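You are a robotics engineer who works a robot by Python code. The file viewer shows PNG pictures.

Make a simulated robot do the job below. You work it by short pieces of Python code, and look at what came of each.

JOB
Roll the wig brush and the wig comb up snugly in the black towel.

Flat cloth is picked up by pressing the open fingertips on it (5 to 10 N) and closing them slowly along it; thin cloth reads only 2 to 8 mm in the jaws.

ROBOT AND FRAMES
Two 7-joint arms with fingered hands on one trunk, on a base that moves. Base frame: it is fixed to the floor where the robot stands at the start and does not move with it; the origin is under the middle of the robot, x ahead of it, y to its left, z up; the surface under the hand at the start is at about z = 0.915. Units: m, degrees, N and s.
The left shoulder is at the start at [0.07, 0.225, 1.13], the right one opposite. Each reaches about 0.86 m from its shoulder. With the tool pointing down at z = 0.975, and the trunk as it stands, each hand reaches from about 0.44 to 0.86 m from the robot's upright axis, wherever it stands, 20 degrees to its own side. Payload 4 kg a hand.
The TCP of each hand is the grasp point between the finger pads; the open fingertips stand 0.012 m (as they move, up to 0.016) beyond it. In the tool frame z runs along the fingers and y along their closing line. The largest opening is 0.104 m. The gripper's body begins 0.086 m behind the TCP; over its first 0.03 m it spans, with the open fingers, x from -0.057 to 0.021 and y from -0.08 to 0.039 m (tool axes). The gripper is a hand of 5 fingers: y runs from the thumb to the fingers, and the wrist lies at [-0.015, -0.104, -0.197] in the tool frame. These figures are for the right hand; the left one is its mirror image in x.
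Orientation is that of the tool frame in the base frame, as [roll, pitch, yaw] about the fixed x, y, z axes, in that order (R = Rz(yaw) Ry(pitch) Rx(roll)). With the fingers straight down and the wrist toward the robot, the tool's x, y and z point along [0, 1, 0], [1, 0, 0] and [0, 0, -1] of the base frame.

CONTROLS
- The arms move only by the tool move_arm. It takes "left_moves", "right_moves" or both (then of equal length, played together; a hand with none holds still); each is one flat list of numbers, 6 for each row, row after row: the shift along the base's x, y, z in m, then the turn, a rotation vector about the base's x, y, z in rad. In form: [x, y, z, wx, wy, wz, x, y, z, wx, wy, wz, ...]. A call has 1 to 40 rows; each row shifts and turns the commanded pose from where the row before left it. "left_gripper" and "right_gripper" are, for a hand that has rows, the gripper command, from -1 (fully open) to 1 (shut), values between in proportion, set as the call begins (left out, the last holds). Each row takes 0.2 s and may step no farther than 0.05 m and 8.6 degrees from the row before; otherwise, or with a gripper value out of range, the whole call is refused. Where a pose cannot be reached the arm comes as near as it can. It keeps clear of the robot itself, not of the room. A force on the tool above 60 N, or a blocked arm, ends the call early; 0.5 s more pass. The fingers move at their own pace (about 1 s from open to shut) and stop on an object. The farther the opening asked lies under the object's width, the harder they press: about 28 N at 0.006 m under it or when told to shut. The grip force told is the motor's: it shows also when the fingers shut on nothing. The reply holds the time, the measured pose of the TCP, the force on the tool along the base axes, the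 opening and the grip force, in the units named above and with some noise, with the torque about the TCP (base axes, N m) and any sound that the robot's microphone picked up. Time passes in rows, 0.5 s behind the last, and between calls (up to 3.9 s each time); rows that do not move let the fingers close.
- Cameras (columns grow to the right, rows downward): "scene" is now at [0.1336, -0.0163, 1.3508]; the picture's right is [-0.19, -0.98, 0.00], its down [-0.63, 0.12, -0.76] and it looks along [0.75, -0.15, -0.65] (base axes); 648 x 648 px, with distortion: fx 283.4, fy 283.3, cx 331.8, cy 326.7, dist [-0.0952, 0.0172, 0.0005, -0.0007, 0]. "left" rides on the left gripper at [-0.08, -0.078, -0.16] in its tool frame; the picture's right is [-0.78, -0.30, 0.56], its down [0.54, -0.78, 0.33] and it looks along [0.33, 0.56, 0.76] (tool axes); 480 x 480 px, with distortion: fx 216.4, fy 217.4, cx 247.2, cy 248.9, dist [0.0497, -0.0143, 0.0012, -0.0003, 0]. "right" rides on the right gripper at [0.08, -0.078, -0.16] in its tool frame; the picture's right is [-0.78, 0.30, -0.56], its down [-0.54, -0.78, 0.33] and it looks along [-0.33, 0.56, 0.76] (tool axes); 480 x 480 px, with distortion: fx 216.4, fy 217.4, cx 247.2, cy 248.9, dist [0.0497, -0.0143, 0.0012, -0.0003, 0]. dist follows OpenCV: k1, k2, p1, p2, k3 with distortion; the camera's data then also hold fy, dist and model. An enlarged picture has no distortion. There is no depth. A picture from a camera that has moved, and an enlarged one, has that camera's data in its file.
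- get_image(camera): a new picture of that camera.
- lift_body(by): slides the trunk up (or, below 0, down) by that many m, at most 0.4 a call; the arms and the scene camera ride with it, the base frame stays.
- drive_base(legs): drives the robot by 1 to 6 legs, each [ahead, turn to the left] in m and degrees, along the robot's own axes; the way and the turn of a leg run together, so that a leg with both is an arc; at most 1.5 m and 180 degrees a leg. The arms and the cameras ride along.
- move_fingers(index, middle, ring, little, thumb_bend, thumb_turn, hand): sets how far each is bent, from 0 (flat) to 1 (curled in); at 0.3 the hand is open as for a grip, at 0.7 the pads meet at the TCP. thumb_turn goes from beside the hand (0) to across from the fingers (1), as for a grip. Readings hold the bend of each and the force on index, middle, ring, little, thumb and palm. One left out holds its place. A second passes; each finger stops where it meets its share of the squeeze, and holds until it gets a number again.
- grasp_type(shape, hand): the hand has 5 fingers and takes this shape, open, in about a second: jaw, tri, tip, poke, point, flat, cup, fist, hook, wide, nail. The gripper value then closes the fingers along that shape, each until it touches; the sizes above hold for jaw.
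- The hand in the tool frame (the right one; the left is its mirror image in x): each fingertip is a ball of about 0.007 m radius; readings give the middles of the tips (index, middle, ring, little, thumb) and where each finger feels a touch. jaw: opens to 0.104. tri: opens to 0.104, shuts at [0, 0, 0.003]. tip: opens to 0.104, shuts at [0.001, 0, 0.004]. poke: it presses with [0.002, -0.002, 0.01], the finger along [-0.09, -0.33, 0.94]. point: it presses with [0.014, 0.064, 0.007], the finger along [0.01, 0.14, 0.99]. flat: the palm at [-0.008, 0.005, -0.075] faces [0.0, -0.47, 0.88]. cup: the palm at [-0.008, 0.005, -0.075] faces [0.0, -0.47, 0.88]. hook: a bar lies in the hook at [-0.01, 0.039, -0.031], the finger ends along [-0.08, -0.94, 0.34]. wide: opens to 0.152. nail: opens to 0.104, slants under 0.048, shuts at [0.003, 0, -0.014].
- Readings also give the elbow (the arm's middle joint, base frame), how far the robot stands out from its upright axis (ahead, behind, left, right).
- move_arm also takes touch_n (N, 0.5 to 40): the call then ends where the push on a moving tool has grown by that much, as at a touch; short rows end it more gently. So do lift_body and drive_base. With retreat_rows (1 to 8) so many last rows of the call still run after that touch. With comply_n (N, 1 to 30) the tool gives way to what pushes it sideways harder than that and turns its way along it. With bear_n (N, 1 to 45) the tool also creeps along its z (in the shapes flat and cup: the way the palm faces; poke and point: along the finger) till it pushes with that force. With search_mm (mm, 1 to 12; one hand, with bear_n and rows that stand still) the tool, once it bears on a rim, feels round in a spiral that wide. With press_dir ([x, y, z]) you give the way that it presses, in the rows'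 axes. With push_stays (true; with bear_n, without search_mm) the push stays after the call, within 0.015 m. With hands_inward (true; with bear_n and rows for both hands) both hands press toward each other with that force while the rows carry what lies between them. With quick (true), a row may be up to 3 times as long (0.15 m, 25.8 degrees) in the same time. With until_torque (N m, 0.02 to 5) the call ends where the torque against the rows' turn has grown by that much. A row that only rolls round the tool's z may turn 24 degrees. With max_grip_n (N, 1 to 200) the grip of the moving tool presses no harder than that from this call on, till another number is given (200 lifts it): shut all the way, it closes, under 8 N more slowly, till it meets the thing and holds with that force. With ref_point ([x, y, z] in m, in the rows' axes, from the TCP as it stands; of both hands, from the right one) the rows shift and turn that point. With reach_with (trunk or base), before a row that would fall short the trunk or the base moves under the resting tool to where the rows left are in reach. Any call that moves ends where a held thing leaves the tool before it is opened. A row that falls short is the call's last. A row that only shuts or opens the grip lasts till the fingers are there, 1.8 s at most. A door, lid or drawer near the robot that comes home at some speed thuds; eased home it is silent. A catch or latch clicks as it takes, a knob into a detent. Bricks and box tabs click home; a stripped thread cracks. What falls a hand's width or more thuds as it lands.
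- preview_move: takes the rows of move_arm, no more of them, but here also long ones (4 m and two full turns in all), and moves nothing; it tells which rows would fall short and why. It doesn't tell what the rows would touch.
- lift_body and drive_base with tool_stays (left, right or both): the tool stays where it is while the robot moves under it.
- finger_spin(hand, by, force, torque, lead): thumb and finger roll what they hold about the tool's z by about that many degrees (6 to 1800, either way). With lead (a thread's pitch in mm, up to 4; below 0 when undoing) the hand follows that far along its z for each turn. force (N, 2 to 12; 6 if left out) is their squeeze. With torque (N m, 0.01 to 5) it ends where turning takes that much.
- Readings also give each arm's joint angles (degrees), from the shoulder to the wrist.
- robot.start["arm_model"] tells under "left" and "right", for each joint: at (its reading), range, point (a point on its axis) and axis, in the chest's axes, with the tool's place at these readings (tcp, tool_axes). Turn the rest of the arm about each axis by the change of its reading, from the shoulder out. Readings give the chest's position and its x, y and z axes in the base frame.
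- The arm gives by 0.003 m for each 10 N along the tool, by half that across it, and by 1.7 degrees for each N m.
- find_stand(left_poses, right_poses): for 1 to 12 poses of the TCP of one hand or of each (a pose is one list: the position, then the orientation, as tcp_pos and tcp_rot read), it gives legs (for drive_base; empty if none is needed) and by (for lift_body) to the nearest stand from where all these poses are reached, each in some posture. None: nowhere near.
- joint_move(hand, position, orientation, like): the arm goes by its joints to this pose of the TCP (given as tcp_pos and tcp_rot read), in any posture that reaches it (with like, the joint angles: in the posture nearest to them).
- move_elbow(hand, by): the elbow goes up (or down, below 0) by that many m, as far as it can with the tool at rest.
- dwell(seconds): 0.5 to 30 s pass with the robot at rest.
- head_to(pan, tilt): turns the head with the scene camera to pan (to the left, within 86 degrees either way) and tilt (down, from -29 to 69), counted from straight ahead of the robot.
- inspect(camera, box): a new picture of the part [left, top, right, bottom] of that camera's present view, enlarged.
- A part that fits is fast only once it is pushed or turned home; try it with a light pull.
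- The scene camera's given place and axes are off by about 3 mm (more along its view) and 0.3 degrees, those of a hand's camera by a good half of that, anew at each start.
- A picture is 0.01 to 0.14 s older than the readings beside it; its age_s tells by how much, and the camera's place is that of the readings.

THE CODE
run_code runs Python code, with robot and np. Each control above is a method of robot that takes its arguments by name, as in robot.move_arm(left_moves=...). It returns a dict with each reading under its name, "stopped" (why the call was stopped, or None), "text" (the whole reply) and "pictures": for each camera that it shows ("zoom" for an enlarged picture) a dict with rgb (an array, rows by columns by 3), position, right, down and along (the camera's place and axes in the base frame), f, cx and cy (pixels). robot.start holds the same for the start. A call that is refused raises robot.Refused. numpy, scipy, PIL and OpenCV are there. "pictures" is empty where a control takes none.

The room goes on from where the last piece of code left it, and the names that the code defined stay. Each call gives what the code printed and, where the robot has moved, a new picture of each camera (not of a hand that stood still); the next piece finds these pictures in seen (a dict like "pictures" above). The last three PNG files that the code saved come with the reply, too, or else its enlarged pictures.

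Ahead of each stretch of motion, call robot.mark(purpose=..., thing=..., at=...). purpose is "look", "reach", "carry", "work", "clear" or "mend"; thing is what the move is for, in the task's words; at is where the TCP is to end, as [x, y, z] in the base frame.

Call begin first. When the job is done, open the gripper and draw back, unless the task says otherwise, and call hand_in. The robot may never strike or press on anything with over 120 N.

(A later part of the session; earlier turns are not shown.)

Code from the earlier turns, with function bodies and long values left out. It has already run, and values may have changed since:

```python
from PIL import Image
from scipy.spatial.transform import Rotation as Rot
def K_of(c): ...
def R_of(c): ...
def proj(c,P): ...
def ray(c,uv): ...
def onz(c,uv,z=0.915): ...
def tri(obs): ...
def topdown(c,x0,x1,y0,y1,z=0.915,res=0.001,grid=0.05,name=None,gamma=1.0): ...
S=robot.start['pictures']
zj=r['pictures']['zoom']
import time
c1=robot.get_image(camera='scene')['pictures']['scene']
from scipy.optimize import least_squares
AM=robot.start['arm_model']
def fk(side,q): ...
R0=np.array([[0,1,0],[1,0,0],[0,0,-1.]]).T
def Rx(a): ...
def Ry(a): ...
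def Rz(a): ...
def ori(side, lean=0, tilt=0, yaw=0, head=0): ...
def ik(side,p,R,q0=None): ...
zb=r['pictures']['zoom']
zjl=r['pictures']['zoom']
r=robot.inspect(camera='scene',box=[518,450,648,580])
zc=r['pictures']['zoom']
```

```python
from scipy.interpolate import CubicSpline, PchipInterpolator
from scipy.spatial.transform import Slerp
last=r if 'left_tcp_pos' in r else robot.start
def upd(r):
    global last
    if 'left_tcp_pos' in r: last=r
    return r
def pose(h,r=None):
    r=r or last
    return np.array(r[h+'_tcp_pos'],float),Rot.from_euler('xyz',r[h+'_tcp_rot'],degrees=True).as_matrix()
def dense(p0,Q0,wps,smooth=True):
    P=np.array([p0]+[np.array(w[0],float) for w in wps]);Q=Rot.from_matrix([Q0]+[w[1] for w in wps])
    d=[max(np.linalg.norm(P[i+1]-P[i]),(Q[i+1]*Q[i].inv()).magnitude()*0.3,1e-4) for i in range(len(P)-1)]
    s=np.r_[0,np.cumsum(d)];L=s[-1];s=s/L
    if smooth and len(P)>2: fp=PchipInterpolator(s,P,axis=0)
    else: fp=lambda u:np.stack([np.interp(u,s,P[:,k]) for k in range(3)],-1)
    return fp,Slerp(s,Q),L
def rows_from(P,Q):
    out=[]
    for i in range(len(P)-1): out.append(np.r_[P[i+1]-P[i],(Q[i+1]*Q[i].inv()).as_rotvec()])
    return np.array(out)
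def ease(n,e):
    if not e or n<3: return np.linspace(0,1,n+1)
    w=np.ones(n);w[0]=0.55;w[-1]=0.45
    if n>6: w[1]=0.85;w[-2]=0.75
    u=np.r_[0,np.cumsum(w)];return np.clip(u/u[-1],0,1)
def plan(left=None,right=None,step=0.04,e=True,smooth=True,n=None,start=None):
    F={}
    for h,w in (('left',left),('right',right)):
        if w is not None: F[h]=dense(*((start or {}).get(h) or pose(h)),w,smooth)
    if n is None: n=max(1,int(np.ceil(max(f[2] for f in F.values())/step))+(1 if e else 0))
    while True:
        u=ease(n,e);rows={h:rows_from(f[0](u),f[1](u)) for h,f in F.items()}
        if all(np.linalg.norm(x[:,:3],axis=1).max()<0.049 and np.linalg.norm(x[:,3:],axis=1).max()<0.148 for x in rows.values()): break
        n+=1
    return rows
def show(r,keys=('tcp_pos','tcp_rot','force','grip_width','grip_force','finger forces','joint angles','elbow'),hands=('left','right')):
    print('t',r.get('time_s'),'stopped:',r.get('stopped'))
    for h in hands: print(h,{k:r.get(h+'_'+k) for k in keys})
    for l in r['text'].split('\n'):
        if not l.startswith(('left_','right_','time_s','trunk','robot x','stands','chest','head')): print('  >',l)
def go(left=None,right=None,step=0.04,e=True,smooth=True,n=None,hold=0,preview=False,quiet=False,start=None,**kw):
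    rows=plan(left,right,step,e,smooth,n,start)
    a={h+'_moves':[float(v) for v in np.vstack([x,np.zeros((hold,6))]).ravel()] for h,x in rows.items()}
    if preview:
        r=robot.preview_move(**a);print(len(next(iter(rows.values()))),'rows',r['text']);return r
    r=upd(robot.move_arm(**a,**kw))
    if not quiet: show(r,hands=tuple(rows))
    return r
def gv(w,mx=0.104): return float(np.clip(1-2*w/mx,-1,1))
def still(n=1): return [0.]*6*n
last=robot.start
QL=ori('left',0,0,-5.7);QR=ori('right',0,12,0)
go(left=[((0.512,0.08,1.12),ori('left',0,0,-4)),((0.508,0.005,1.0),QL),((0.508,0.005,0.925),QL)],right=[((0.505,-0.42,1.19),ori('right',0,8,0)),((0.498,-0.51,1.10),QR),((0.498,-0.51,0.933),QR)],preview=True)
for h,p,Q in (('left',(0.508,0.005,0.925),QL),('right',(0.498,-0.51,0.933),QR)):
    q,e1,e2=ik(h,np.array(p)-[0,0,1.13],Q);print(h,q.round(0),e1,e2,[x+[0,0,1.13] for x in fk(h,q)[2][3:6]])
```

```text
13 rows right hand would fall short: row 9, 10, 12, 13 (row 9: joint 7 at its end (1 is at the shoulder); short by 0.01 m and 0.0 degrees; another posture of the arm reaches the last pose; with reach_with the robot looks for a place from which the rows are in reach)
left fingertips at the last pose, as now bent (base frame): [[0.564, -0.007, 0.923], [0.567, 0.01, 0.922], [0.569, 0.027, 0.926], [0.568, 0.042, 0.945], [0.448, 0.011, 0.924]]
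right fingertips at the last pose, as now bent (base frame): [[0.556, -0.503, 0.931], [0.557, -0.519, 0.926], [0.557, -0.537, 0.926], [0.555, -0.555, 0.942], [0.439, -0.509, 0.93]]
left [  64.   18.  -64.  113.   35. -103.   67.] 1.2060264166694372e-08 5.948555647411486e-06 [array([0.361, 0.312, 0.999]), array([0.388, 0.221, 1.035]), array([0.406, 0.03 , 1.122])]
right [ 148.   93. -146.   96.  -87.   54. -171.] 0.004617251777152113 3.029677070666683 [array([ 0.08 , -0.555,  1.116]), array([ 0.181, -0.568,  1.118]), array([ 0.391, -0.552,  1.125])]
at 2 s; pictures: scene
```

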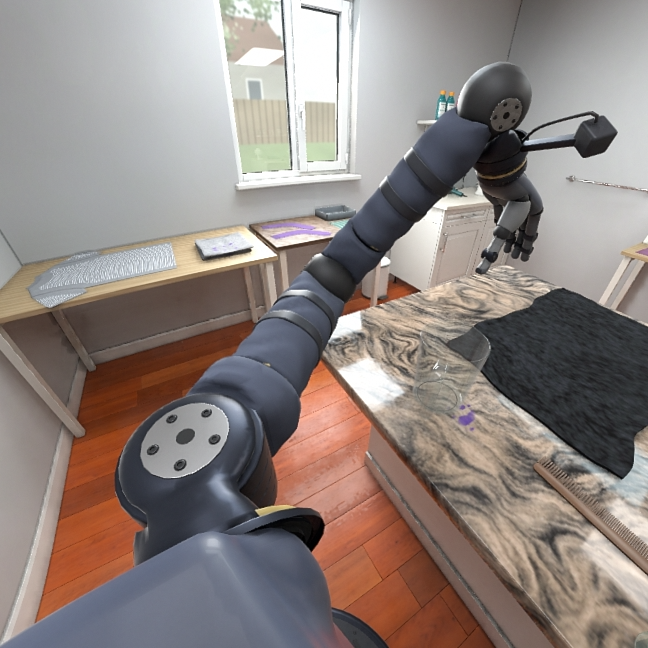

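```python
print('faucet',tri([(S['scene'],(464,76)),(S['right'],(470,110))]), tri([(S['scene'],(417,168)),(S['right'],(362,162))]),tri([(S['scene'],(410,230)),(S['right'],(305,197))]))
def iksw(side,p,R,q0,elz):
    m=AM[side];lo,hi=np.array(m['range']).T
    q0=np.clip(np.array(q0,float),lo+1.1,hi-1.1)
    def f(q):
        P,Q,pts=fk(side,q)
        return np.r_[(P-p)*100,Rot.from_matrix(Q@R.T).as_rotvec()*20,(pts[3][2]-elz)*2]
    s=least_squares(f,q0,bounds=(lo+1,hi-1))
    return s.x,np.linalg.norm(s.fun[:3])/100,np.degrees(np.linalg.norm(s.fun[3:6])/20)
ch=1.30
for seed in ([90,60,-80,90,-100,80,-150],[90,60,-80,90,80,-80,30]):
  for elz in (-0.2,-0.1,0,0.1):
    q,e1,e2=iksw('right',np.array((0.498,-0.51,0.933-ch)),QR,seed,elz);print(q.round(0),round(e1,3),round(e2,1),fk('right',q)[2][3]+[0,0,ch])
for elz in (-0.2,-0.15,-0.1,0):
    q,e1,e2=iksw('left',np.array((0.508,0.005,0.925-ch)),QL,AM['left']['at'],elz);print('L',q.round(0),round(e1,3),round(e2,1),fk('left',q)[2][3]+[0,0,ch])
qa=np.array(AM['right']['at'])
qb,e1,e2=iksw('right',np.array((0.47,-0.53,1.16-ch)),QR,[90,60,-80,90,80,-80,30],-0.05);print(qb,e1,e2)
for u in np.linspace(0,1,11):
    P,Q,pts=fk('right',qa+(qb-qa)*u);print(round(u,1),P+[0,0,ch],'cam',P+Q@[0.08,-0.078,-0.16]+[0,0,ch])
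```

```text
faucet (array([ 0.394, -0.16 ,  1.374]), [0.013245946623846828, 0.013245946623846953]) (array([ 1.033, -0.472,  1.18 ]), [0.00813806252305933, 0.008138062523059384]) (array([ 1.103, -0.509,  0.948]), [0.000919341096353476, 0.0009193410963531657])
[  44.   84.  -71.   89.  -91.   25. -171.] 0.006 4.5 [ 0.112 -0.551  1.266]
[  47.   84.  -74.   89.  -90.   25. -171.] 0.006 4.5 [ 0.113 -0.551  1.267]
[  50.   84.  -77.   89.  -90.   25. -171.] 0.006 4.5 [ 0.114 -0.551  1.269]
[  53.   84.  -81.   89.  -90.   24. -171.] 0.006 4.5 [ 0.115 -0.551  1.27 ]
[  1.  52.  12.  84.  69. -62. -11.] 0.0 0.0 [ 0.094 -0.487  1.1  ]
[  3.  73. -15.  84.  90. -40.  -6.] 0.0 0.0 [ 0.094 -0.539  1.2  ]
[ 102.   81. -138.   84.  126.  -19.  -20.] 0.0 0.0 [ 0.139 -0.548  1.3  ]
[ 108.   79. -146.   84.  131.  -18.  -24.] 0.0 0.0 [ 0.144 -0.547  1.307]
L [ 50.  21. -75. 104.  19. -83.  70.] 0.0 0.0 [0.313 0.326 1.1  ]
L [ 61.  23. -89. 104.  25. -79.  81.] 0.0 0.0 [0.344 0.334 1.15 ]
L [  72.   22. -102.  104.   31.  -74.   91.] 0.0 0.0 [0.367 0.329 1.2  ]
L [  92.   13. -126.  104.   39.  -61.  110.] 0.0 0.0 [0.395 0.285 1.3  ]
[ 164.827  100.227 -145.486   93.172   92.461  -72.511    1.449] 4.812341718170187e-13 5.7516599705388995e-11
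0.0 [ 0.522 -0.256  1.387] cam [ 0.444 -0.176  1.547]
0.1 [ 0.512 -0.198  1.405] cam [ 0.439 -0.186  1.585]
0.2 [ 0.493 -0.153  1.45 ] cam [ 0.445 -0.224  1.625]
0.3 [ 0.485 -0.145  1.525] cam [ 0.462 -0.294  1.649]
0.4 [ 0.5   -0.193  1.609] cam [ 0.481 -0.385  1.637]
0.5 [ 0.533 -0.3    1.664] cam [ 0.489 -0.472  1.583]
0.6 [ 0.567 -0.442  1.65 ] cam [ 0.478 -0.527  1.499]
0.7 [ 0.584 -0.571  1.557] cam [ 0.452 -0.539  1.417]
0.8 [ 0.572 -0.635  1.408] cam [ 0.422 -0.52   1.362]
0.9 [ 0.532 -0.615  1.259] cam [ 0.4   -0.495  1.339]
1.0 [ 0.47 -0.53  1.16] cam [ 0.392 -0.485  1.333]
at 2 s; pictures: none, as the robot has not moved
```

```python
ch=1.30
gb=np.array([0.381,-0.405])
for lean in (-20,-10,0,10):
  for tilt in (0,10,20,30):
    for yaw in (2,-4):
        Q=ori('right',lean,tilt,yaw);p=np.array((0.498,-0.505,0.933))
        q,e1,e2=ik('right',p-[0,0,ch],Q,[60,60,-60,90,-100,60,-150])
        cam=p+Q@[0.08,-0.078,-0.16];kn=p+Q@[0,0.05,-0.1]
        print(lean,tilt,yaw,q.round(0),round(e1,3),round(e2,1),'cam',cam,round(np.linalg.norm(cam[:2]-gb),3),'kn',kn)
```

```text
-20 0 2 [  88.   73. -114.   81.  -90.   47. -171.] 0.003 1.7 cam [ 0.477 -0.428  1.111] 0.099 kn [ 0.579 -0.503  1.01 ]
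-20 0 -4 [  52.   72.  -67.   81. -104.   59. -166.] 0.0 0.0 cam [ 0.485 -0.42   1.108] 0.105 kn [ 0.579 -0.508  1.01 ]
-20 10 2 [  62.   75.  -81.   79.  -90.   53. -171.] 0.008 5.3 cam [ 0.482 -0.457  1.121] 0.113 kn [ 0.579 -0.521  1.008]
-20 10 -4 [  57.   74.  -74.   77.  -90.   55. -171.] 0.001 0.7 cam [ 0.487 -0.449  1.12 ] 0.115 kn [ 0.577 -0.526  1.009]
-20 20 2 [  38.   72.  -48.   76.  -90.   60. -171.] 0.013 8.2 cam [ 0.485 -0.487  1.127] 0.133 kn [ 0.578 -0.537  1.004]
-20 20 -4 [  35.   71.  -45.   74.  -90.   60. -171.] 0.006 3.6 cam [ 0.487 -0.479  1.126] 0.129 kn [ 0.575 -0.543  1.005]
-20 30 2 [  24.   67.  -26.   72.  -90.   66. -171.] 0.018 10.5 cam [ 0.486 -0.518  1.127] 0.155 kn [ 0.576 -0.553  0.997]
-20 30 -4 [  23.   66.  -24.   71.  -90.   65. -171.] 0.01 6.0 cam [ 0.485 -0.51   1.128] 0.148 kn [ 0.571 -0.558  0.999]
-10 0 2 [  69.   79.  -93.   87.  -97.   40. -171.] 0.0 0.0 cam [ 0.446 -0.428  1.105] 0.069 kn [ 0.565 -0.503  1.023]
-10 0 -4 [  48.   78.  -68.   89. -108.   45. -161.] 0.0 0.0 cam [ 0.455 -0.42   1.103] 0.075 kn [ 0.564 -0.508  1.023]
-10 10 2 [  62.   80.  -86.   85.  -90.   39. -171.] 0.007 4.6 cam [ 0.449 -0.457  1.116] 0.086 kn [ 0.565 -0.521  1.021]
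-10 10 -4 [  49.   79.  -70.   84.  -90.   41. -171.] 0.0 0.3 cam [ 0.455 -0.449  1.115] 0.086 kn [ 0.563 -0.526  1.022]
-10 20 2 [  26.   76.  -41.   83.  -90.   46. -171.] 0.013 8.9 cam [ 0.451 -0.487  1.122] 0.108 kn [ 0.565 -0.537  1.017]
-10 20 -4 [  20.   75.  -33.   82.  -90.   47. -171.] 0.007 4.4 cam [ 0.454 -0.479  1.121] 0.104 kn [ 0.561 -0.543  1.017]
-10 30 2 [  11.   69.  -18.   80.  -90.   55. -171.] 0.019 12.4 cam [ 0.453 -0.518  1.122] 0.134 kn [ 0.564 -0.553  1.009]
-10 30 -4 [   8.   68.  -14.   79.  -90.   54. -171.] 0.012 8.0 cam [ 0.452 -0.51   1.122] 0.127 kn [ 0.559 -0.558  1.01 ]
0 0 2 [  45.   83.  -70.   92. -106.   28. -166.] 0.0 0.0 cam [ 0.417 -0.428  1.093] 0.043 kn [ 0.548 -0.503  1.033]
0 0 -4 [  44.   83.  -70.   94. -116.   30. -151.] 0.0 0.0 cam [ 0.426 -0.42   1.093] 0.047 kn [ 0.548 -0.508  1.033]
0 10 2 [  75.   84. -104.   90.  -90.   23. -171.] 0.006 4.1 cam [ 0.418 -0.457  1.104] 0.064 kn [ 0.549 -0.521  1.031]
0 10 -4 [  40.   83.  -67.   89.  -90.   26. -171.] 0.0 0.2 cam [ 0.424 -0.449  1.104] 0.061 kn [ 0.547 -0.526  1.031]
0 20 2 [  14.   81.  -36.   89.  -90.   30. -171.] 0.013 9.7 cam [ 0.419 -0.487  1.111] 0.091 kn [ 0.549 -0.537  1.027]
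0 20 -4 [   4.   78.  -23.   88.  -90.   32. -171.] 0.008 5.6 cam [ 0.422 -0.479  1.111] 0.085 kn [ 0.545 -0.543  1.027]
0 30 2 [  -1.   73.  -11.   87.  -90.   40. -171.] 0.021 14.6 cam [ 0.42  -0.518  1.112] 0.12 kn [ 0.55  -0.553  1.02 ]
0 30 -4 [  -5.   70.   -6.   86.  -90.   40. -171.] 0.015 10.4 cam [ 0.419 -0.51   1.112] 0.112 kn [ 0.544 -0.558  1.02 ]
10 0 2 [  40.   86.  -72.   96. -127.   13. -145.] 0.0 0.0 cam [ 0.391 -0.428  1.077] 0.025 kn [ 0.53  -0.503  1.04 ]
10 0 -4 [  37.   86.  -70.   98. -142.   17. -125.] 0.0 0.0 cam [ 0.399 -0.42   1.078] 0.023 kn [ 0.53  -0.508  1.04 ]
10 10 2 [ 104.   85. -142.   93.  -90.    5. -171.] 0.005 3.5 cam [ 0.39  -0.457  1.088] 0.052 kn [ 0.531 -0.521  1.039]
10 10 -4 [  39.   87.  -72.   92.  -90.    9. -171.] 0.0 0.3 cam [ 0.395 -0.449  1.089] 0.046 kn [ 0.529 -0.526  1.038]
10 20 2 [  11.   85.  -42.   93.  -90.   11. -171.] 0.014 10.3 cam [ 0.39  -0.487  1.094] 0.083 kn [ 0.532 -0.537  1.034]
10 20 -4 [ -10.   81.  -17.   92.  -90.   15. -171.] 0.009 6.8 cam [ 0.392 -0.479  1.095] 0.075 kn [ 0.528 -0.543  1.034]
10 30 2 [ -13.   77.   -9.   92.  -90.   21. -171.] 0.022 16.6 cam [ 0.391 -0.518  1.095] 0.114 kn [ 0.534 -0.553  1.027]
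10 30 -4 [ -17.   73.   -2.   91.  -90.   23. -171.] 0.018 12.9 cam [ 0.39  -0.51   1.095] 0.106 kn [ 0.529 -0.558  1.026]
at 2 s; pictures: none, as the robot has not moved
```

```python
robot.mark(purpose='reach',thing='wig comb and wig brush',at=[0.508,0.005,0.92])
upd(robot.head_to(pan=-20,tilt=52))
r=upd(robot.lift_body(by=0.19,tool_stays='both'));show(r);print(r['chest position'])
QR=ori('right',-5,6,-3)
go(left=[((0.512,0.08,1.12),ori('left',0,0,-4)),((0.508,0.005,1.0),QL),((0.508,0.005,0.925),QL)],right=[((0.50,-0.42,1.19),ori('right',-3,4,-3)),((0.496,-0.505,1.10),QR),((0.498,-0.505,0.933),QR)],preview=True)
```

```text
t 7.1 stopped: None
left {'tcp_pos': [0.5449, 0.2774, 1.1955], 'tcp_rot': [-179.9, 0.1, 89.9], 'force': [0.0, -0.5, -1.0], 'grip_width': 0.1037, 'grip_force': 0.0, 'finger forces': [0.1, 0.0, 0.1, 0.1, 0.0, 0.1], 'joint angles': [61.6, 54.4, -38.8, 113.8, 57.2, -94.9, 41.7], 'elbow': [0.2564, 0.4879, 1.2332]}
right {'tcp_pos': [0.5221, -0.257, 1.2158], 'tcp_rot': [-179.9, 0.0, 89.9], 'force': [-0.1, 0.1, 0.6], 'grip_width': 0.1037, 'grip_force': 0.0, 'finger forces': [0.1, 0.1, 0.1, 0.0, 0.1, 0.1], 'joint angles': [74.3, 58.4, -52.1, 118.2, -116.4, 93.2, -129.8], 'elbow': [0.2526, -0.497, 1.2796]}
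[0.0005, 0.0008, 1.3173]
13 rows every row is in reach
left fingertips at the last pose, as now bent (base frame): [[0.564, -0.007, 0.923], [0.567, 0.01, 0.922], [0.569, 0.027, 0.926], [0.568, 0.042, 0.945], [0.448, 0.01, 0.924]]
right fingertips at the last pose, as now bent (base frame): [[0.556, -0.501, 0.927], [0.556, -0.517, 0.924], [0.555, -0.535, 0.926], [0.554, -0.552, 0.944], [0.439, -0.501, 0.937]]
at 7 s; pictures: scene
```

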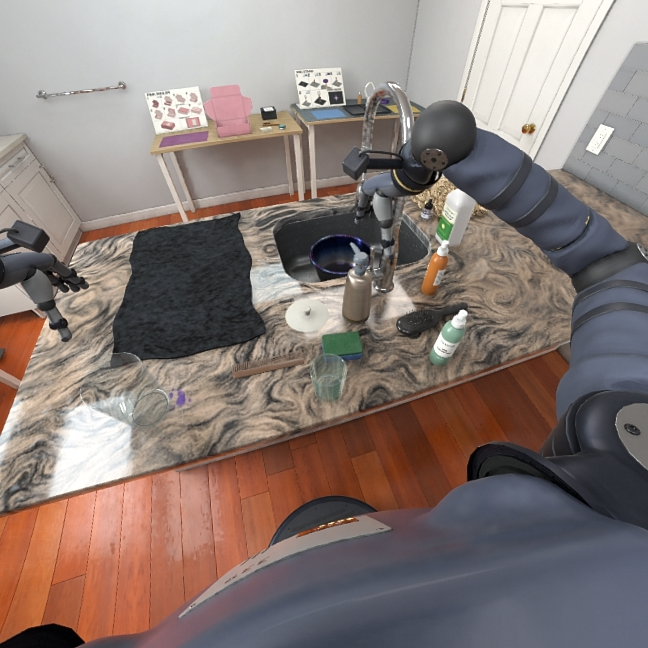

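```python
c2=seen['scene']
z3=robot.inspect(camera='scene',box=[385,265,495,375])['pictures']['zoom']
Image.fromarray((255*(z3['rgb']/255.)**0.7).astype(np.uint8)).save('b.png')
topdown(z3,0.35,0.70,-0.65,-0.28,z=0.928,res=0.0005,grid=0.025,name='td1.png',gamma=0.7);
topdown(c2,0.3,1.35,-0.3,0.7,z=0.915,res=0.0012,grid=0.05,name='td2.png');
```

```text
at 7 s; pictures: b.png, td1.png, td2.png
```

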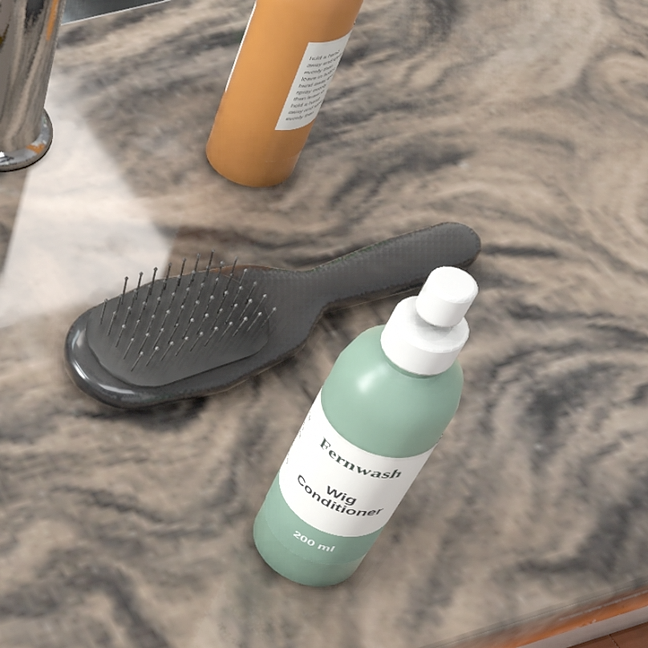

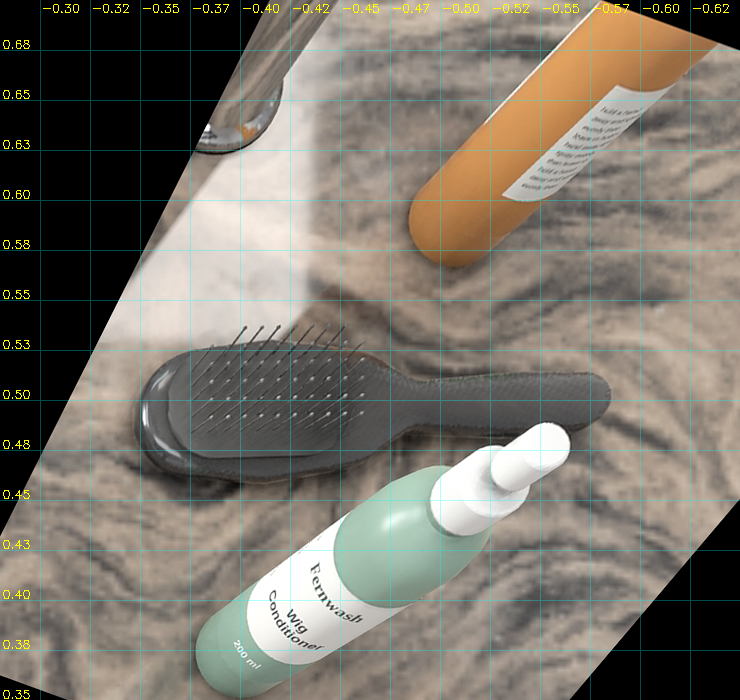

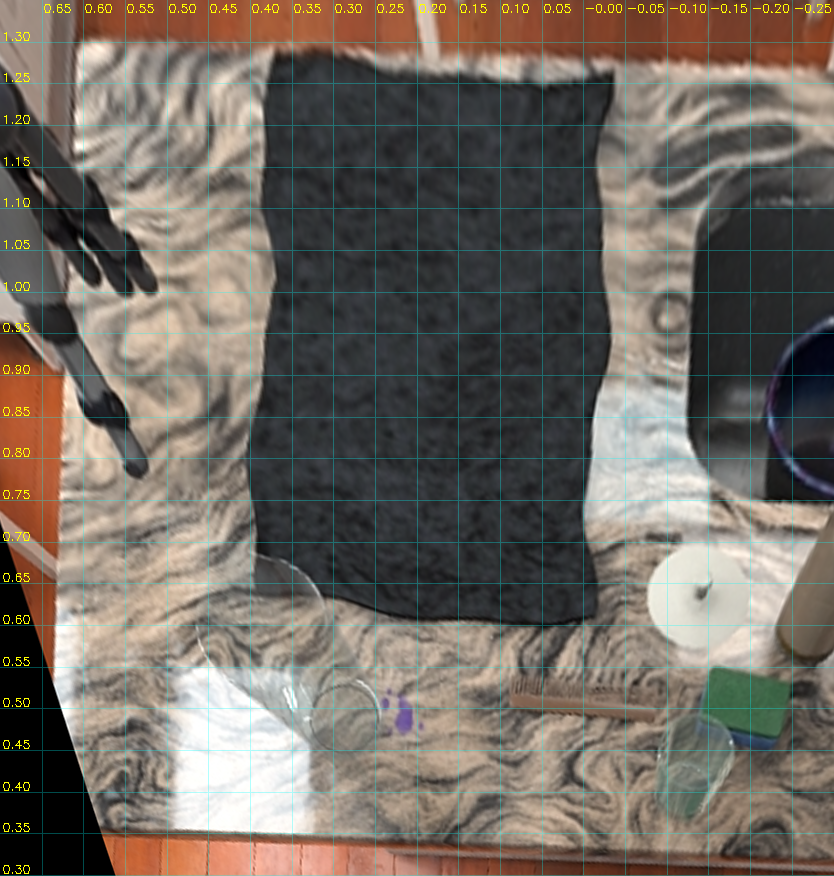

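```python
robot.mark(purpose='reach',thing='wig comb and wig brush',at=[0.508,0.005,0.975])
upd(robot.grasp_type(shape='nail',hand='left'))
r=go(left=[((0.512,0.08,1.11),ori('left',0,0,-4)),((0.508,0.005,0.975),QL)],right=[((0.50,-0.43,1.185),ori('right',-3,4,-3)),((0.497,-0.508,1.11),QR),((0.497,-0.51,1.03),QR)],left_gripper=gv(0.048),right_gripper=gv(0.052))
print(r['left_fingertips'],r['right_fingertips'])
```

```text
t 10.9 stopped: None
left {'tcp_pos': [0.5077, 0.0054, 0.9761], 'tcp_rot': [-180.0, -0.3, 84.3], 'force': [-0.3, 0.3, 0.9], 'grip_width': 0.0485, 'grip_force': 0.1, 'finger forces': [0.0, 0.0, 0.1, 0.0, 0.1, 0.0], 'joint angles': [49.4, 20.4, -70.8, 106.8, 19.5, -88.4, 66.8], 'elbow': [0.3161, 0.3235, 1.1192]}
right {'tcp_pos': [0.4964, -0.5102, 1.0292], 'tcp_rot': [-175.3, -5.7, 86.7], 'force': [-0.9, 0.1, -0.1], 'grip_width': 0.0515, 'grip_force': 0.1, 'finger forces': [0.1, 0.0, 0.1, 0.1, 0.1, 0.1], 'joint angles': [45.8, 86.5, -58.7, 93.0, -93.7, 44.6, -168.5], 'elbow': [0.105, -0.5528, 1.3004]}
  > left joints allow a turn about the tool's z of: [220.0, -40.0]
  > right joints allow a turn about the tool's z of: [180.0, 0.0]
[[-0.0011, 0.0312, -0.0136], [0.0091, -0.0043, -0.0469], [0.0249, -0.0064, -0.055], [0.0368, -0.0088, -0.0614], [-0.0004, -0.0302, -0.0139]] [[0.0058, 0.0326, 0.0037], [-0.0111, 0.0335, 0.0029], [-0.0268, 0.0334, -0.0004], [-0.0425, 0.0357, -0.0121], [0.0002, -0.0343, 0.0033]]
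at 11 s; pictures: scene, right, left
```

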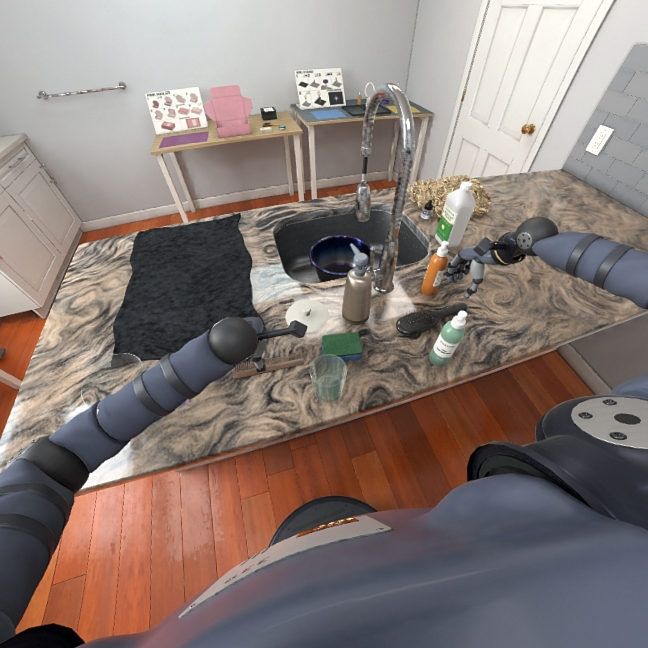

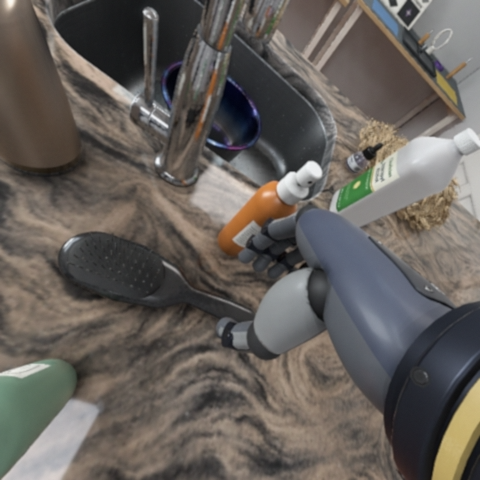

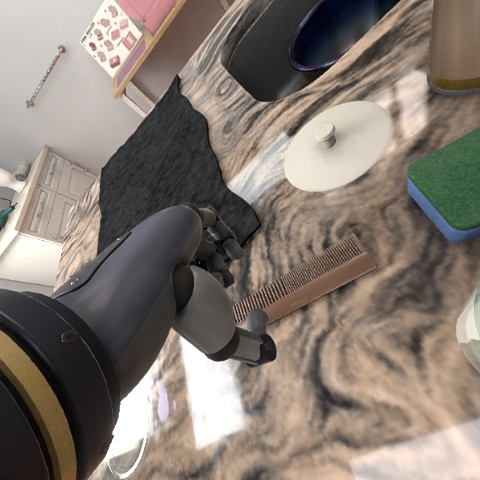

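```python
cl=seen['left'];cr=seen['right']
print('handle low',tri([(zj,(402,472)),(zjl,(360,340))]),'handle top',tri([(zj,(280,330)),(zjl,(350,415))]))
zl=robot.inspect(camera='left',box=[210,190,400,380])['pictures']['zoom']
zr=robot.inspect(camera='right',box=[40,130,340,430])['pictures']['zoom']
topdown(zl,0.44,0.58,-0.11,0.10,z=0.919,res=0.0003,grid=0.01,name='td1.png');
topdown(zr,0.42,0.64,-0.62,-0.32,z=0.925,res=0.0004,grid=0.02,name='td2.png',gamma=0.7);
print('green top',tri([(z2,(466,240)),(z3,(452,283))]))
print('orange top',tri([(z2,(350,35)),(cr,(314,168))]))
```

```text
handle low (array([0.399, 0.244, 0.959]), [0.0028187634287295295, 0.0028187634287295048]) handle top (array([0.401, 0.245, 1.062]), [0.0007534835576358015, 0.0007534835576357771])
green top (array([ 0.382, -0.412,  1.087]), [0.00033562390770494615, 0.00033562390770484863])
orange top (array([ 0.598, -0.512,  1.093]), [0.0023509656565853616, 0.0023509656565851578])
at 11 s; pictures: td1.png, td2.png
```

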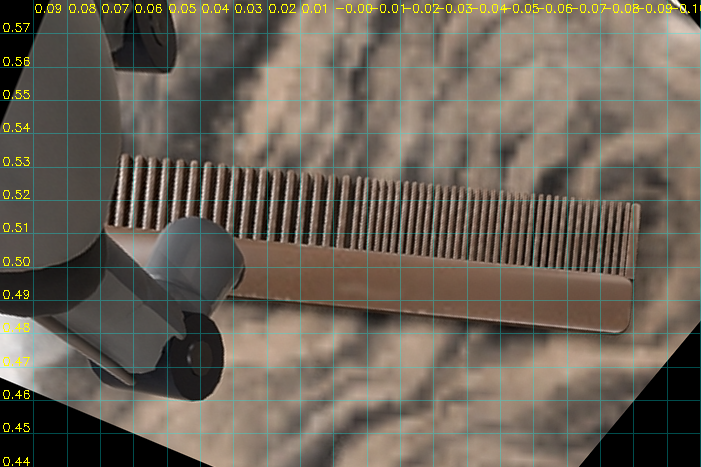

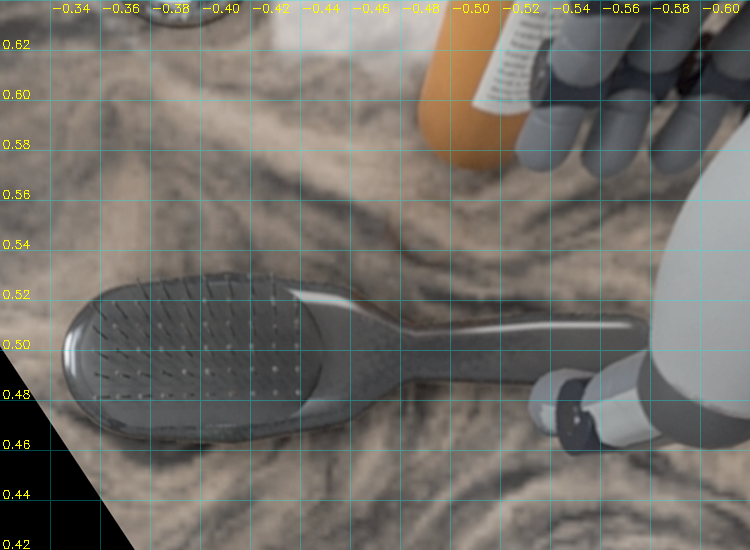

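```python
r=upd(robot.move_elbow(hand='left',by=0.05));print(r['left_elbow'])
QR=ori('right',-3,6,-3)
robot.mark(purpose='reach',thing='wig comb and wig brush',at=[0.508,0.0,0.909])
go(left=[((0.508,0.0,0.92),QL)],right=[((0.498,-0.517,0.94),QR)],preview=True)
r=go(left=[((0.508,0.0,0.92),QL)],right=[((0.498,-0.517,0.94),QR)],step=0.025)
r=go(left=[((0.508,0.0,0.902),QL)],step=0.003,e=False,touch_n=2.5)
print(r['left_fingertips'],r['right_fingertips'])
```

```text
[0.3399, 0.3343, 1.1631]
4 rows every row is in reach
left fingertips at the last pose, as now bent (base frame): [[0.538, -0.004, 0.934], [0.504, 0.009, 0.967], [0.503, 0.026, 0.975], [0.502, 0.038, 0.982], [0.476, 0.002, 0.934]]
right fingertips at the last pose, as now bent (base frame): [[0.531, -0.511, 0.936], [0.53, -0.528, 0.936], [0.529, -0.544, 0.937], [0.532, -0.561, 0.947], [0.464, -0.514, 0.94]]
t 13.2 stopped: None
left {'tcp_pos': [0.5061, -0.0011, 0.9206], 'tcp_rot': [-179.9, 0.2, 84.3], 'force': [-0.2, -0.1, 0.0], 'grip_width': 0.0485, 'grip_force': 0.1, 'finger forces': [0.0, 0.0, 0.1, 0.0, 0.0, 0.0], 'joint angles': [55.7, 21.2, -86.1, 100.7, 21.1, -77.8, 78.4], 'elbow': [0.3302, 0.3283, 1.1444]}
right {'tcp_pos': [0.4972, -0.5145, 0.9422], 'tcp_rot': [-176.6, -6.0, 86.8], 'force': [-0.5, -0.1, 0.9], 'grip_width': 0.0515, 'grip_force': 0.0, 'finger forces': [0.1, 0.1, 0.0, 0.0, 0.0, 0.1], 'joint angles': [38.7, 81.1, -63.0, 86.2, -94.8, 31.7, -171.2], 'elbow': [0.1165, -0.5493, 1.2716]}
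  > left joints allow a turn about the tool's z of: [210.0, -120.0]
  > right joints allow a turn about the tool's z of: [0.0, 0.0]
t 14.9 stopped: stopped in row 6 (left hand): the force on the tool changed by as much as was asked; the commanded pose now lies on the row's line, as far along as the tool got
left {'tcp_pos': [0.5079, -0.0002, 0.9098], 'tcp_rot': [-179.9, 0.2, 84.3], 'force': [0.8, -0.3, 0.5], 'grip_width': 0.048, 'grip_force': 0.2, 'finger forces': [0.0, 0.1, 0.1, 0.1, 0.6, 0.0], 'joint angles': [54.7, 21.1, -86.3, 99.3, 20.1, -76.4, 78.3], 'elbow': [0.328, 0.3225, 1.136]}
  > left joints allow a turn about the tool's z of: [60.0, -120.0]
  > stopped in row 6 (left hand): the force on the tool changed by as much as was asked; the commanded pose now lies on the row's line, as far along as the tool got
[[-0.0011, 0.0312, -0.0136], [0.0091, -0.0043, -0.0469], [0.0249, -0.0064, -0.055], [0.0368, -0.0088, -0.0614], [-0.0012, -0.0329, -0.014]] [[0.0058, 0.0326, 0.0037], [-0.0111, 0.0335, 0.0029], [-0.0268, 0.0334, -0.0004], [-0.0425, 0.0357, -0.0121], [0.0002, -0.0343, 0.0033]]
at 15 s; pictures: scene, right, left
```

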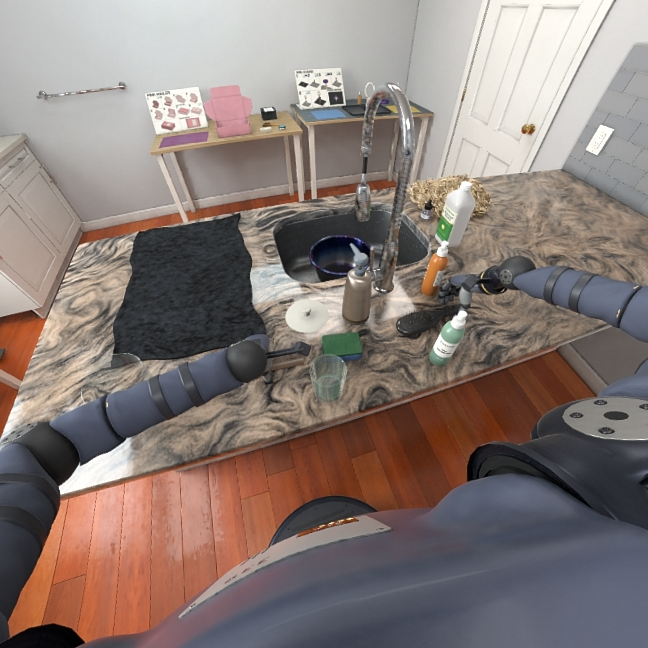

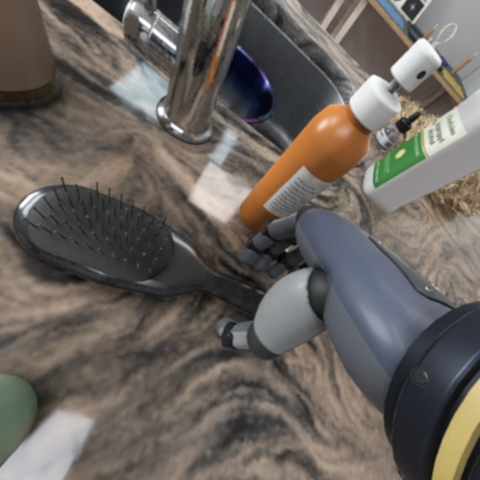

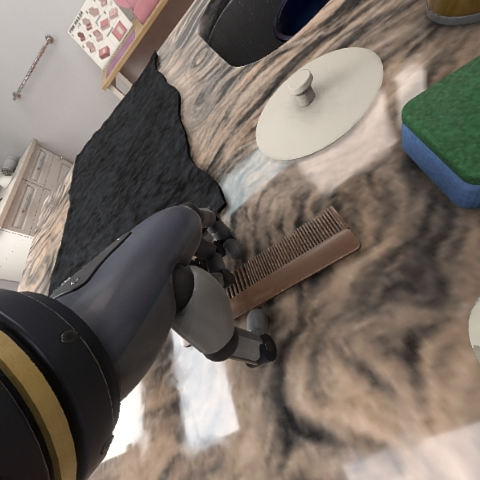

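```python
r=upd(robot.move_arm(left_moves=still(3),left_gripper=1,max_grip_n=5,bear_n=3));show(r,hands=('left',));print(r['left_fingertips'])
robot.mark(purpose='reach',thing='wig brush',at=[0.498,-0.515,0.93])
r=go(right=[((0.498,-0.515,0.930),pose('right')[1])],step=0.004,e=False,touch_n=3)
r=upd(robot.move_arm(right_moves=still(3),right_gripper=1,max_grip_n=18));show(r);print(r['right_fingertips'])
```

```text
t 16.9 stopped: None
left {'tcp_pos': [0.5076, 0.0002, 0.9097], 'tcp_rot': [-180.0, 0.2, 84.3], 'force': [0.1, -0.3, 2.7], 'grip_width': 0.0352, 'grip_force': 4.9, 'finger forces': [5.9, 0.1, 0.0, 0.0, 6.0, 0.1], 'joint angles': [54.6, 21.2, -86.3, 99.3, 19.9, -76.3, 78.3], 'elbow': [0.326, 0.3237, 1.1381]}
  > left joints allow a turn about the tool's z of: [60.0, -120.0]
[[-0.0024, 0.0239, -0.0134], [0.0085, -0.0032, -0.0571], [0.0253, -0.0066, -0.0631], [0.0364, -0.0073, -0.0675], [-0.0022, -0.0255, -0.0152]]
t 18.1 stopped: None
right {'tcp_pos': [0.4987, -0.516, 0.9296], 'tcp_rot': [-176.6, -6.1, 86.8], 'force': [-0.7, -0.6, 0.3], 'grip_width': 0.0515, 'grip_force': 0.0, 'finger forces': [0.1, 0.7, 0.1, 0.0, 0.0, 0.0], 'joint angles': [37.9, 79.8, -63.4, 84.6, -94.7, 30.4, -172.0], 'elbow': [0.1251, -0.5473, 1.2655]}
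  > right joints allow a turn about the tool's z of: [0.0, 0.0]
t 20.2 stopped: None
left {'tcp_pos': [0.5076, 0.0, 0.9098], 'tcp_rot': [-180.0, 0.2, 84.2], 'force': [-0.5, -0.3, 3.1], 'grip_width': 0.0346, 'grip_force': 5.1, 'finger forces': [6.1, 0.0, 0.0, 0.0, 6.0, 0.1], 'joint angles': [54.6, 21.2, -86.3, 99.3, 19.9, -76.3, 78.2], 'elbow': [0.3284, 0.323, 1.1391]}
right {'tcp_pos': [0.4984, -0.5159, 0.9298], 'tcp_rot': [-176.7, -6.0, 86.7], 'force': [-0.4, 0.5, 0.8], 'grip_width': 0.0189, 'grip_force': 18.3, 'finger forces': [8.8, 4.1, 0.6, 0.0, 13.7, 0.0], 'joint angles': [37.9, 79.9, -63.4, 84.6, -94.7, 30.5, -172.0], 'elbow': [0.1252, -0.5485, 1.2677]}
  > right joints allow a turn about the tool's z of: [0.0, 0.0]
[[0.0055, 0.0134, 0.0035], [-0.0108, 0.0148, 0.0046], [-0.0275, 0.0165, 0.0005], [-0.0426, 0.0097, -0.012], [-0.0003, -0.0222, 0.003]]
at 20 s; pictures: scene, right, left
```

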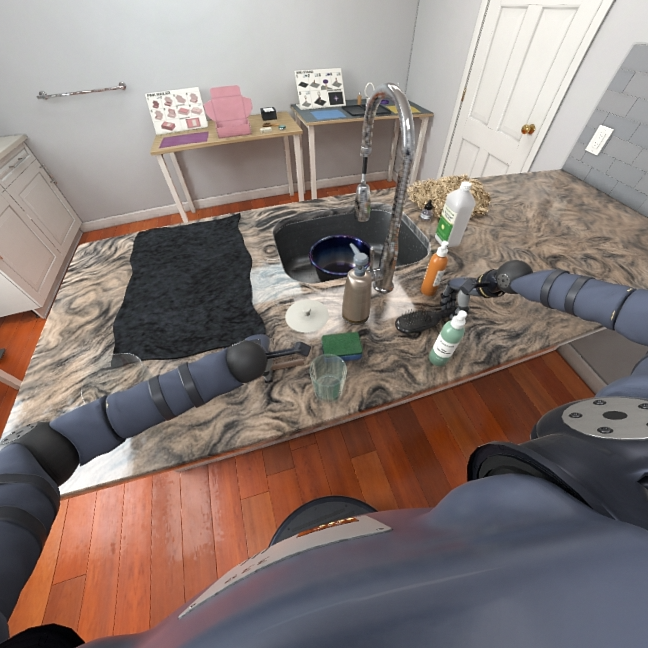

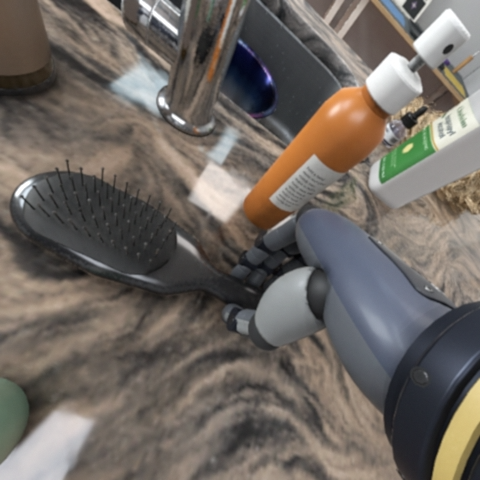

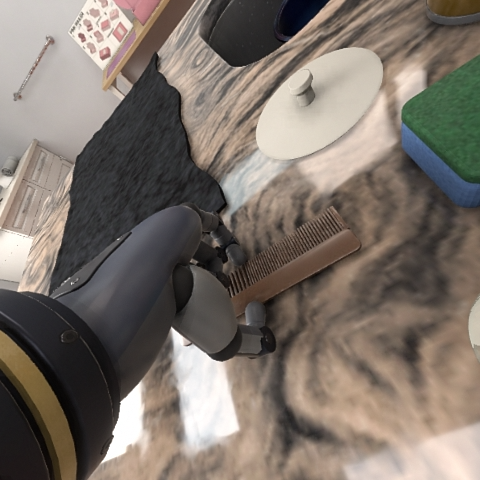

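```python
robot.mark(purpose='carry',thing='wig comb and wig brush',at=[0.508,0.0,0.97])
rows=[0,0,0.008,0,0,0]*3+[0,0,0.015,0,0,0]+[0,0,0.02,0,0,0]
r=upd(robot.move_arm(left_moves=rows,right_moves=rows));show(r);print(r['left_fingertips'],r['right_fingertips'])
```

```text
t 21.7 stopped: None
left {'tcp_pos': [0.5101, -0.0001, 0.9671], 'tcp_rot': [-180.0, 0.2, 84.3], 'force': [-0.4, 0.2, 0.1], 'grip_width': 0.0344, 'grip_force': 5.0, 'finger forces': [4.7, 0.0, 0.1, 0.0, 4.6, 0.0], 'joint angles': [58.4, 21.9, -82.1, 105.1, 25.1, -83.2, 75.9], 'elbow': [0.3393, 0.3297, 1.1539]}
right {'tcp_pos': [0.4985, -0.5155, 0.9906], 'tcp_rot': [-176.7, -5.8, 86.7], 'force': [-0.3, 0.3, -0.3], 'grip_width': 0.015, 'grip_force': 18.0, 'finger forces': [10.3, 4.9, 1.1, 0.8, 16.9, 0.1], 'joint angles': [41.5, 84.5, -60.1, 90.3, -94.5, 37.5, -169.6], 'elbow': [0.1082, -0.5483, 1.2895]}
  > left joints allow a turn about the tool's z of: [220.0, -110.0]
  > right joints allow a turn about the tool's z of: [180.0, 0.0]
[[-0.0019, 0.0237, -0.0139], [0.0085, -0.0028, -0.0571], [0.0258, -0.0055, -0.0642], [0.0358, -0.0061, -0.0694], [-0.0022, -0.0255, -0.0152]] [[0.0082, 0.0118, 0.0038], [-0.0105, 0.0142, 0.0037], [-0.0285, 0.0145, 0.0002], [-0.0421, 0.0088, -0.0117], [-0.0003, -0.0222, 0.003]]
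at 22 s; pictures: scene, right, left
```

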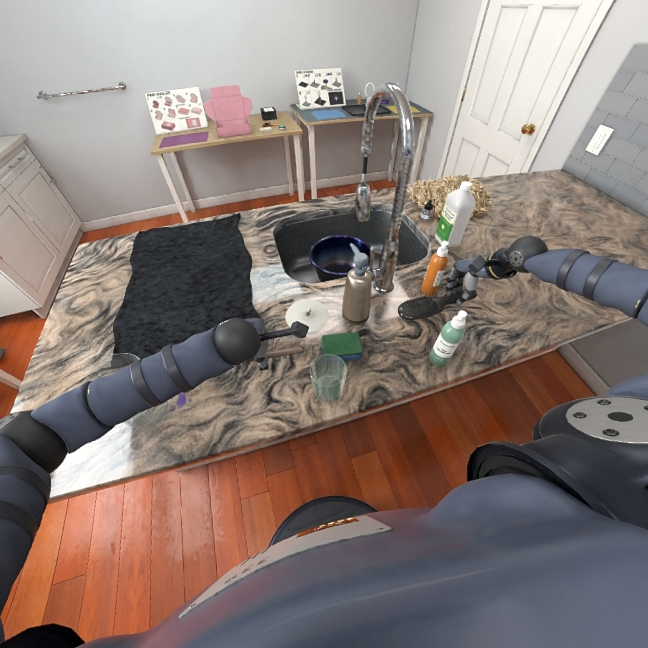

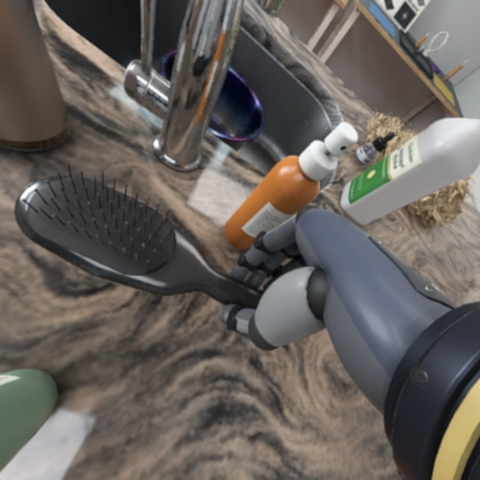

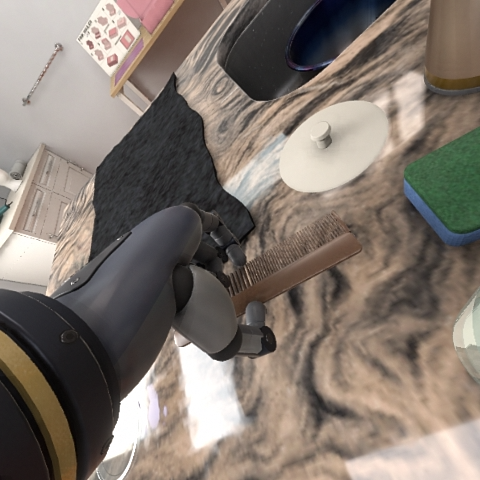

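```python
robot.mark(purpose='carry',thing='wig comb and wig brush',at=[0.48,-0.2,1.19])
QRc=ori('right',-3,6,-3)
r=go(left=[((0.50,0.03,1.08),QL),((0.48,0.17,1.17),QL)],right=[((0.495,-0.512,1.13),QRc),((0.485,-0.42,1.185),QRc),((0.47,-0.2,1.19),QRc)])
for nm,c,uv,z in [('t1 corner',c1,(276,257),0.8),('t1 corner',c1,(276,257),0.75),('t1 foot',c1,(80,436),0),('t2 corner',c1,(278,248),0.8),('t2 foot',c1,(374,306),0),('bin',c1,(385,298),0),('cab',c2,(30,318),0),('cab far',c2,(82,232),0),('far table foot',c2,(188,222),0),('wall',c2,(130,222),0),('cab top',c1,(446,208),0.9)]:
    print(nm,onz(c,uv,z))
```

```text
t 24.8 stopped: None
left {'tcp_pos': [0.4777, 0.1715, 1.1694], 'tcp_rot': [180.0, -0.2, 84.3], 'force': [-0.3, 0.1, -1.0], 'grip_width': 0.0344, 'grip_force': 4.9, 'finger forces': [4.5, 0.0, 0.1, 0.0, 4.4, 0.0], 'joint angles': [71.9, 51.5, -59.3, 129.5, 57.0, -94.1, 62.1], 'elbow': [0.2779, 0.4689, 1.2631]}
right {'tcp_pos': [0.4697, -0.2007, 1.1889], 'tcp_rot': [-177.0, -6.0, 86.8], 'force': [0.2, 0.0, -0.2], 'grip_width': 0.015, 'grip_force': 18.1, 'finger forces': [10.7, 4.6, 0.7, 1.1, 16.7, 0.1], 'joint angles': [68.6, 56.1, -50.1, 129.3, -116.3, 96.7, -113.3], 'elbow': [0.2585, -0.4924, 1.2615]}
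  > left joints allow a turn about the tool's z of: [230.0, -110.0]
  > right joints allow a turn about the tool's z of: [310.0, -40.0]
t1 corner [0.613 1.462 0.8  ]
t1 corner [0.659 1.587 0.75 ]
t1 foot [-0.663  1.561  0.   ]
t2 corner [0.679 1.589 0.8  ]
t2 foot [1.641 1.794 0.   ]
bin [1.83  1.856 0.   ]
cab [2.127 1.735 0.   ]
cab far [3.302 1.567 0.   ]
far table foot [3.007 0.47  0.   ]
wall [3.277 1.072 0.   ]
cab top [2.026 1.506 0.9  ]
at 25 s; pictures: scene, right, left
```

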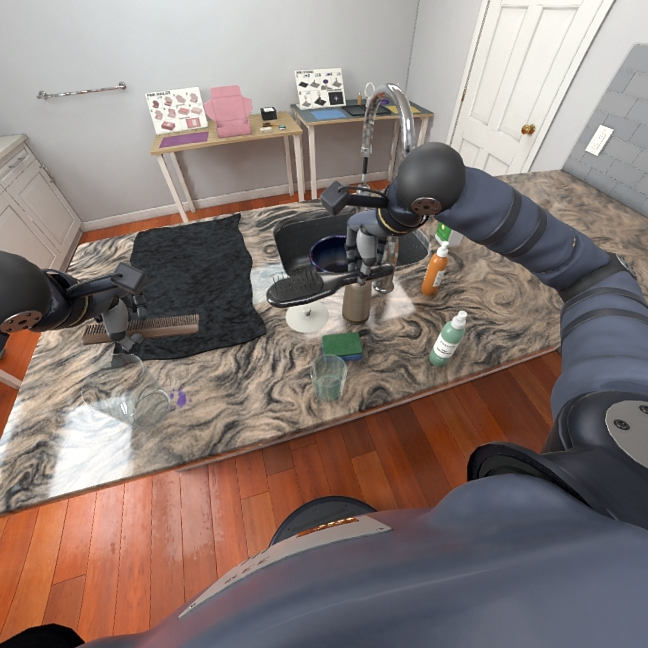

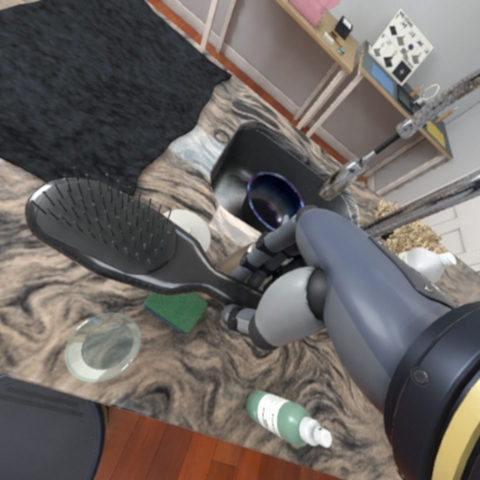

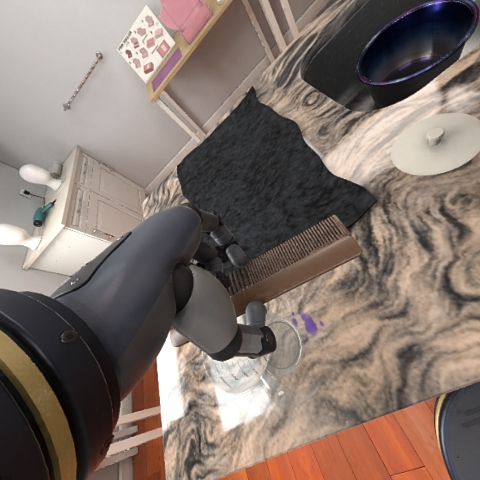

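```python
robot.mark(purpose='carry',thing='wig comb and wig brush',at=[1.17,0.2,1.17])
t=time.time()
r=upd(robot.drive_base(legs=[[0,88],[0.68,0],[0.628,-90]]));show(r);print(r['robot x, y, heading'],r['stands out'],time.time()-t)
c3=r['pictures']['scene']
topdown(c3,0.2,3.4,-0.8,2.4,z=0,name='td_floor.png',res=0.004,grid=0.2);
```

```text
t 36.8 stopped: None
left {'tcp_pos': [0.9543, 1.2149, 1.1699], 'tcp_rot': [180.0, -0.1, 81.1], 'force': [-0.2, 0.0, 0.2], 'grip_width': 0.0339, 'grip_force': 5.3, 'finger forces': [4.4, 0.0, 0.0, 0.0, 4.3, 0.0], 'joint angles': [71.8, 51.5, -59.2, 129.5, 57.1, -94.2, 62.1], 'elbow': [0.7761, 1.5279, 1.2622]}
right {'tcp_pos': [0.9243, 0.8432, 1.1895], 'tcp_rot': [-177.0, -6.1, 83.5], 'force': [0.9, -0.3, -0.2], 'grip_width': 0.0148, 'grip_force': 17.4, 'finger forces': [10.4, 2.8, 2.6, 0.3, 16.0, 0.0], 'joint angles': [68.5, 56.2, -50.0, 129.3, -116.2, 96.6, -113.4], 'elbow': [0.6977, 0.566, 1.2602]}
  > cut short: leg 3
[0.4674, 1.0694, -3.1] [0.541, 0.27, 0.547, 0.566] 27.758285522460938
Traceback (most recent call last):
  File "code19", line 5, in <module>
    c3=r['pictures']['scene']
       ~~~~~~~~~~~~~^^^^^^^^^
KeyError: 'scene'
at 37 s; pictures: scene, right, left
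```

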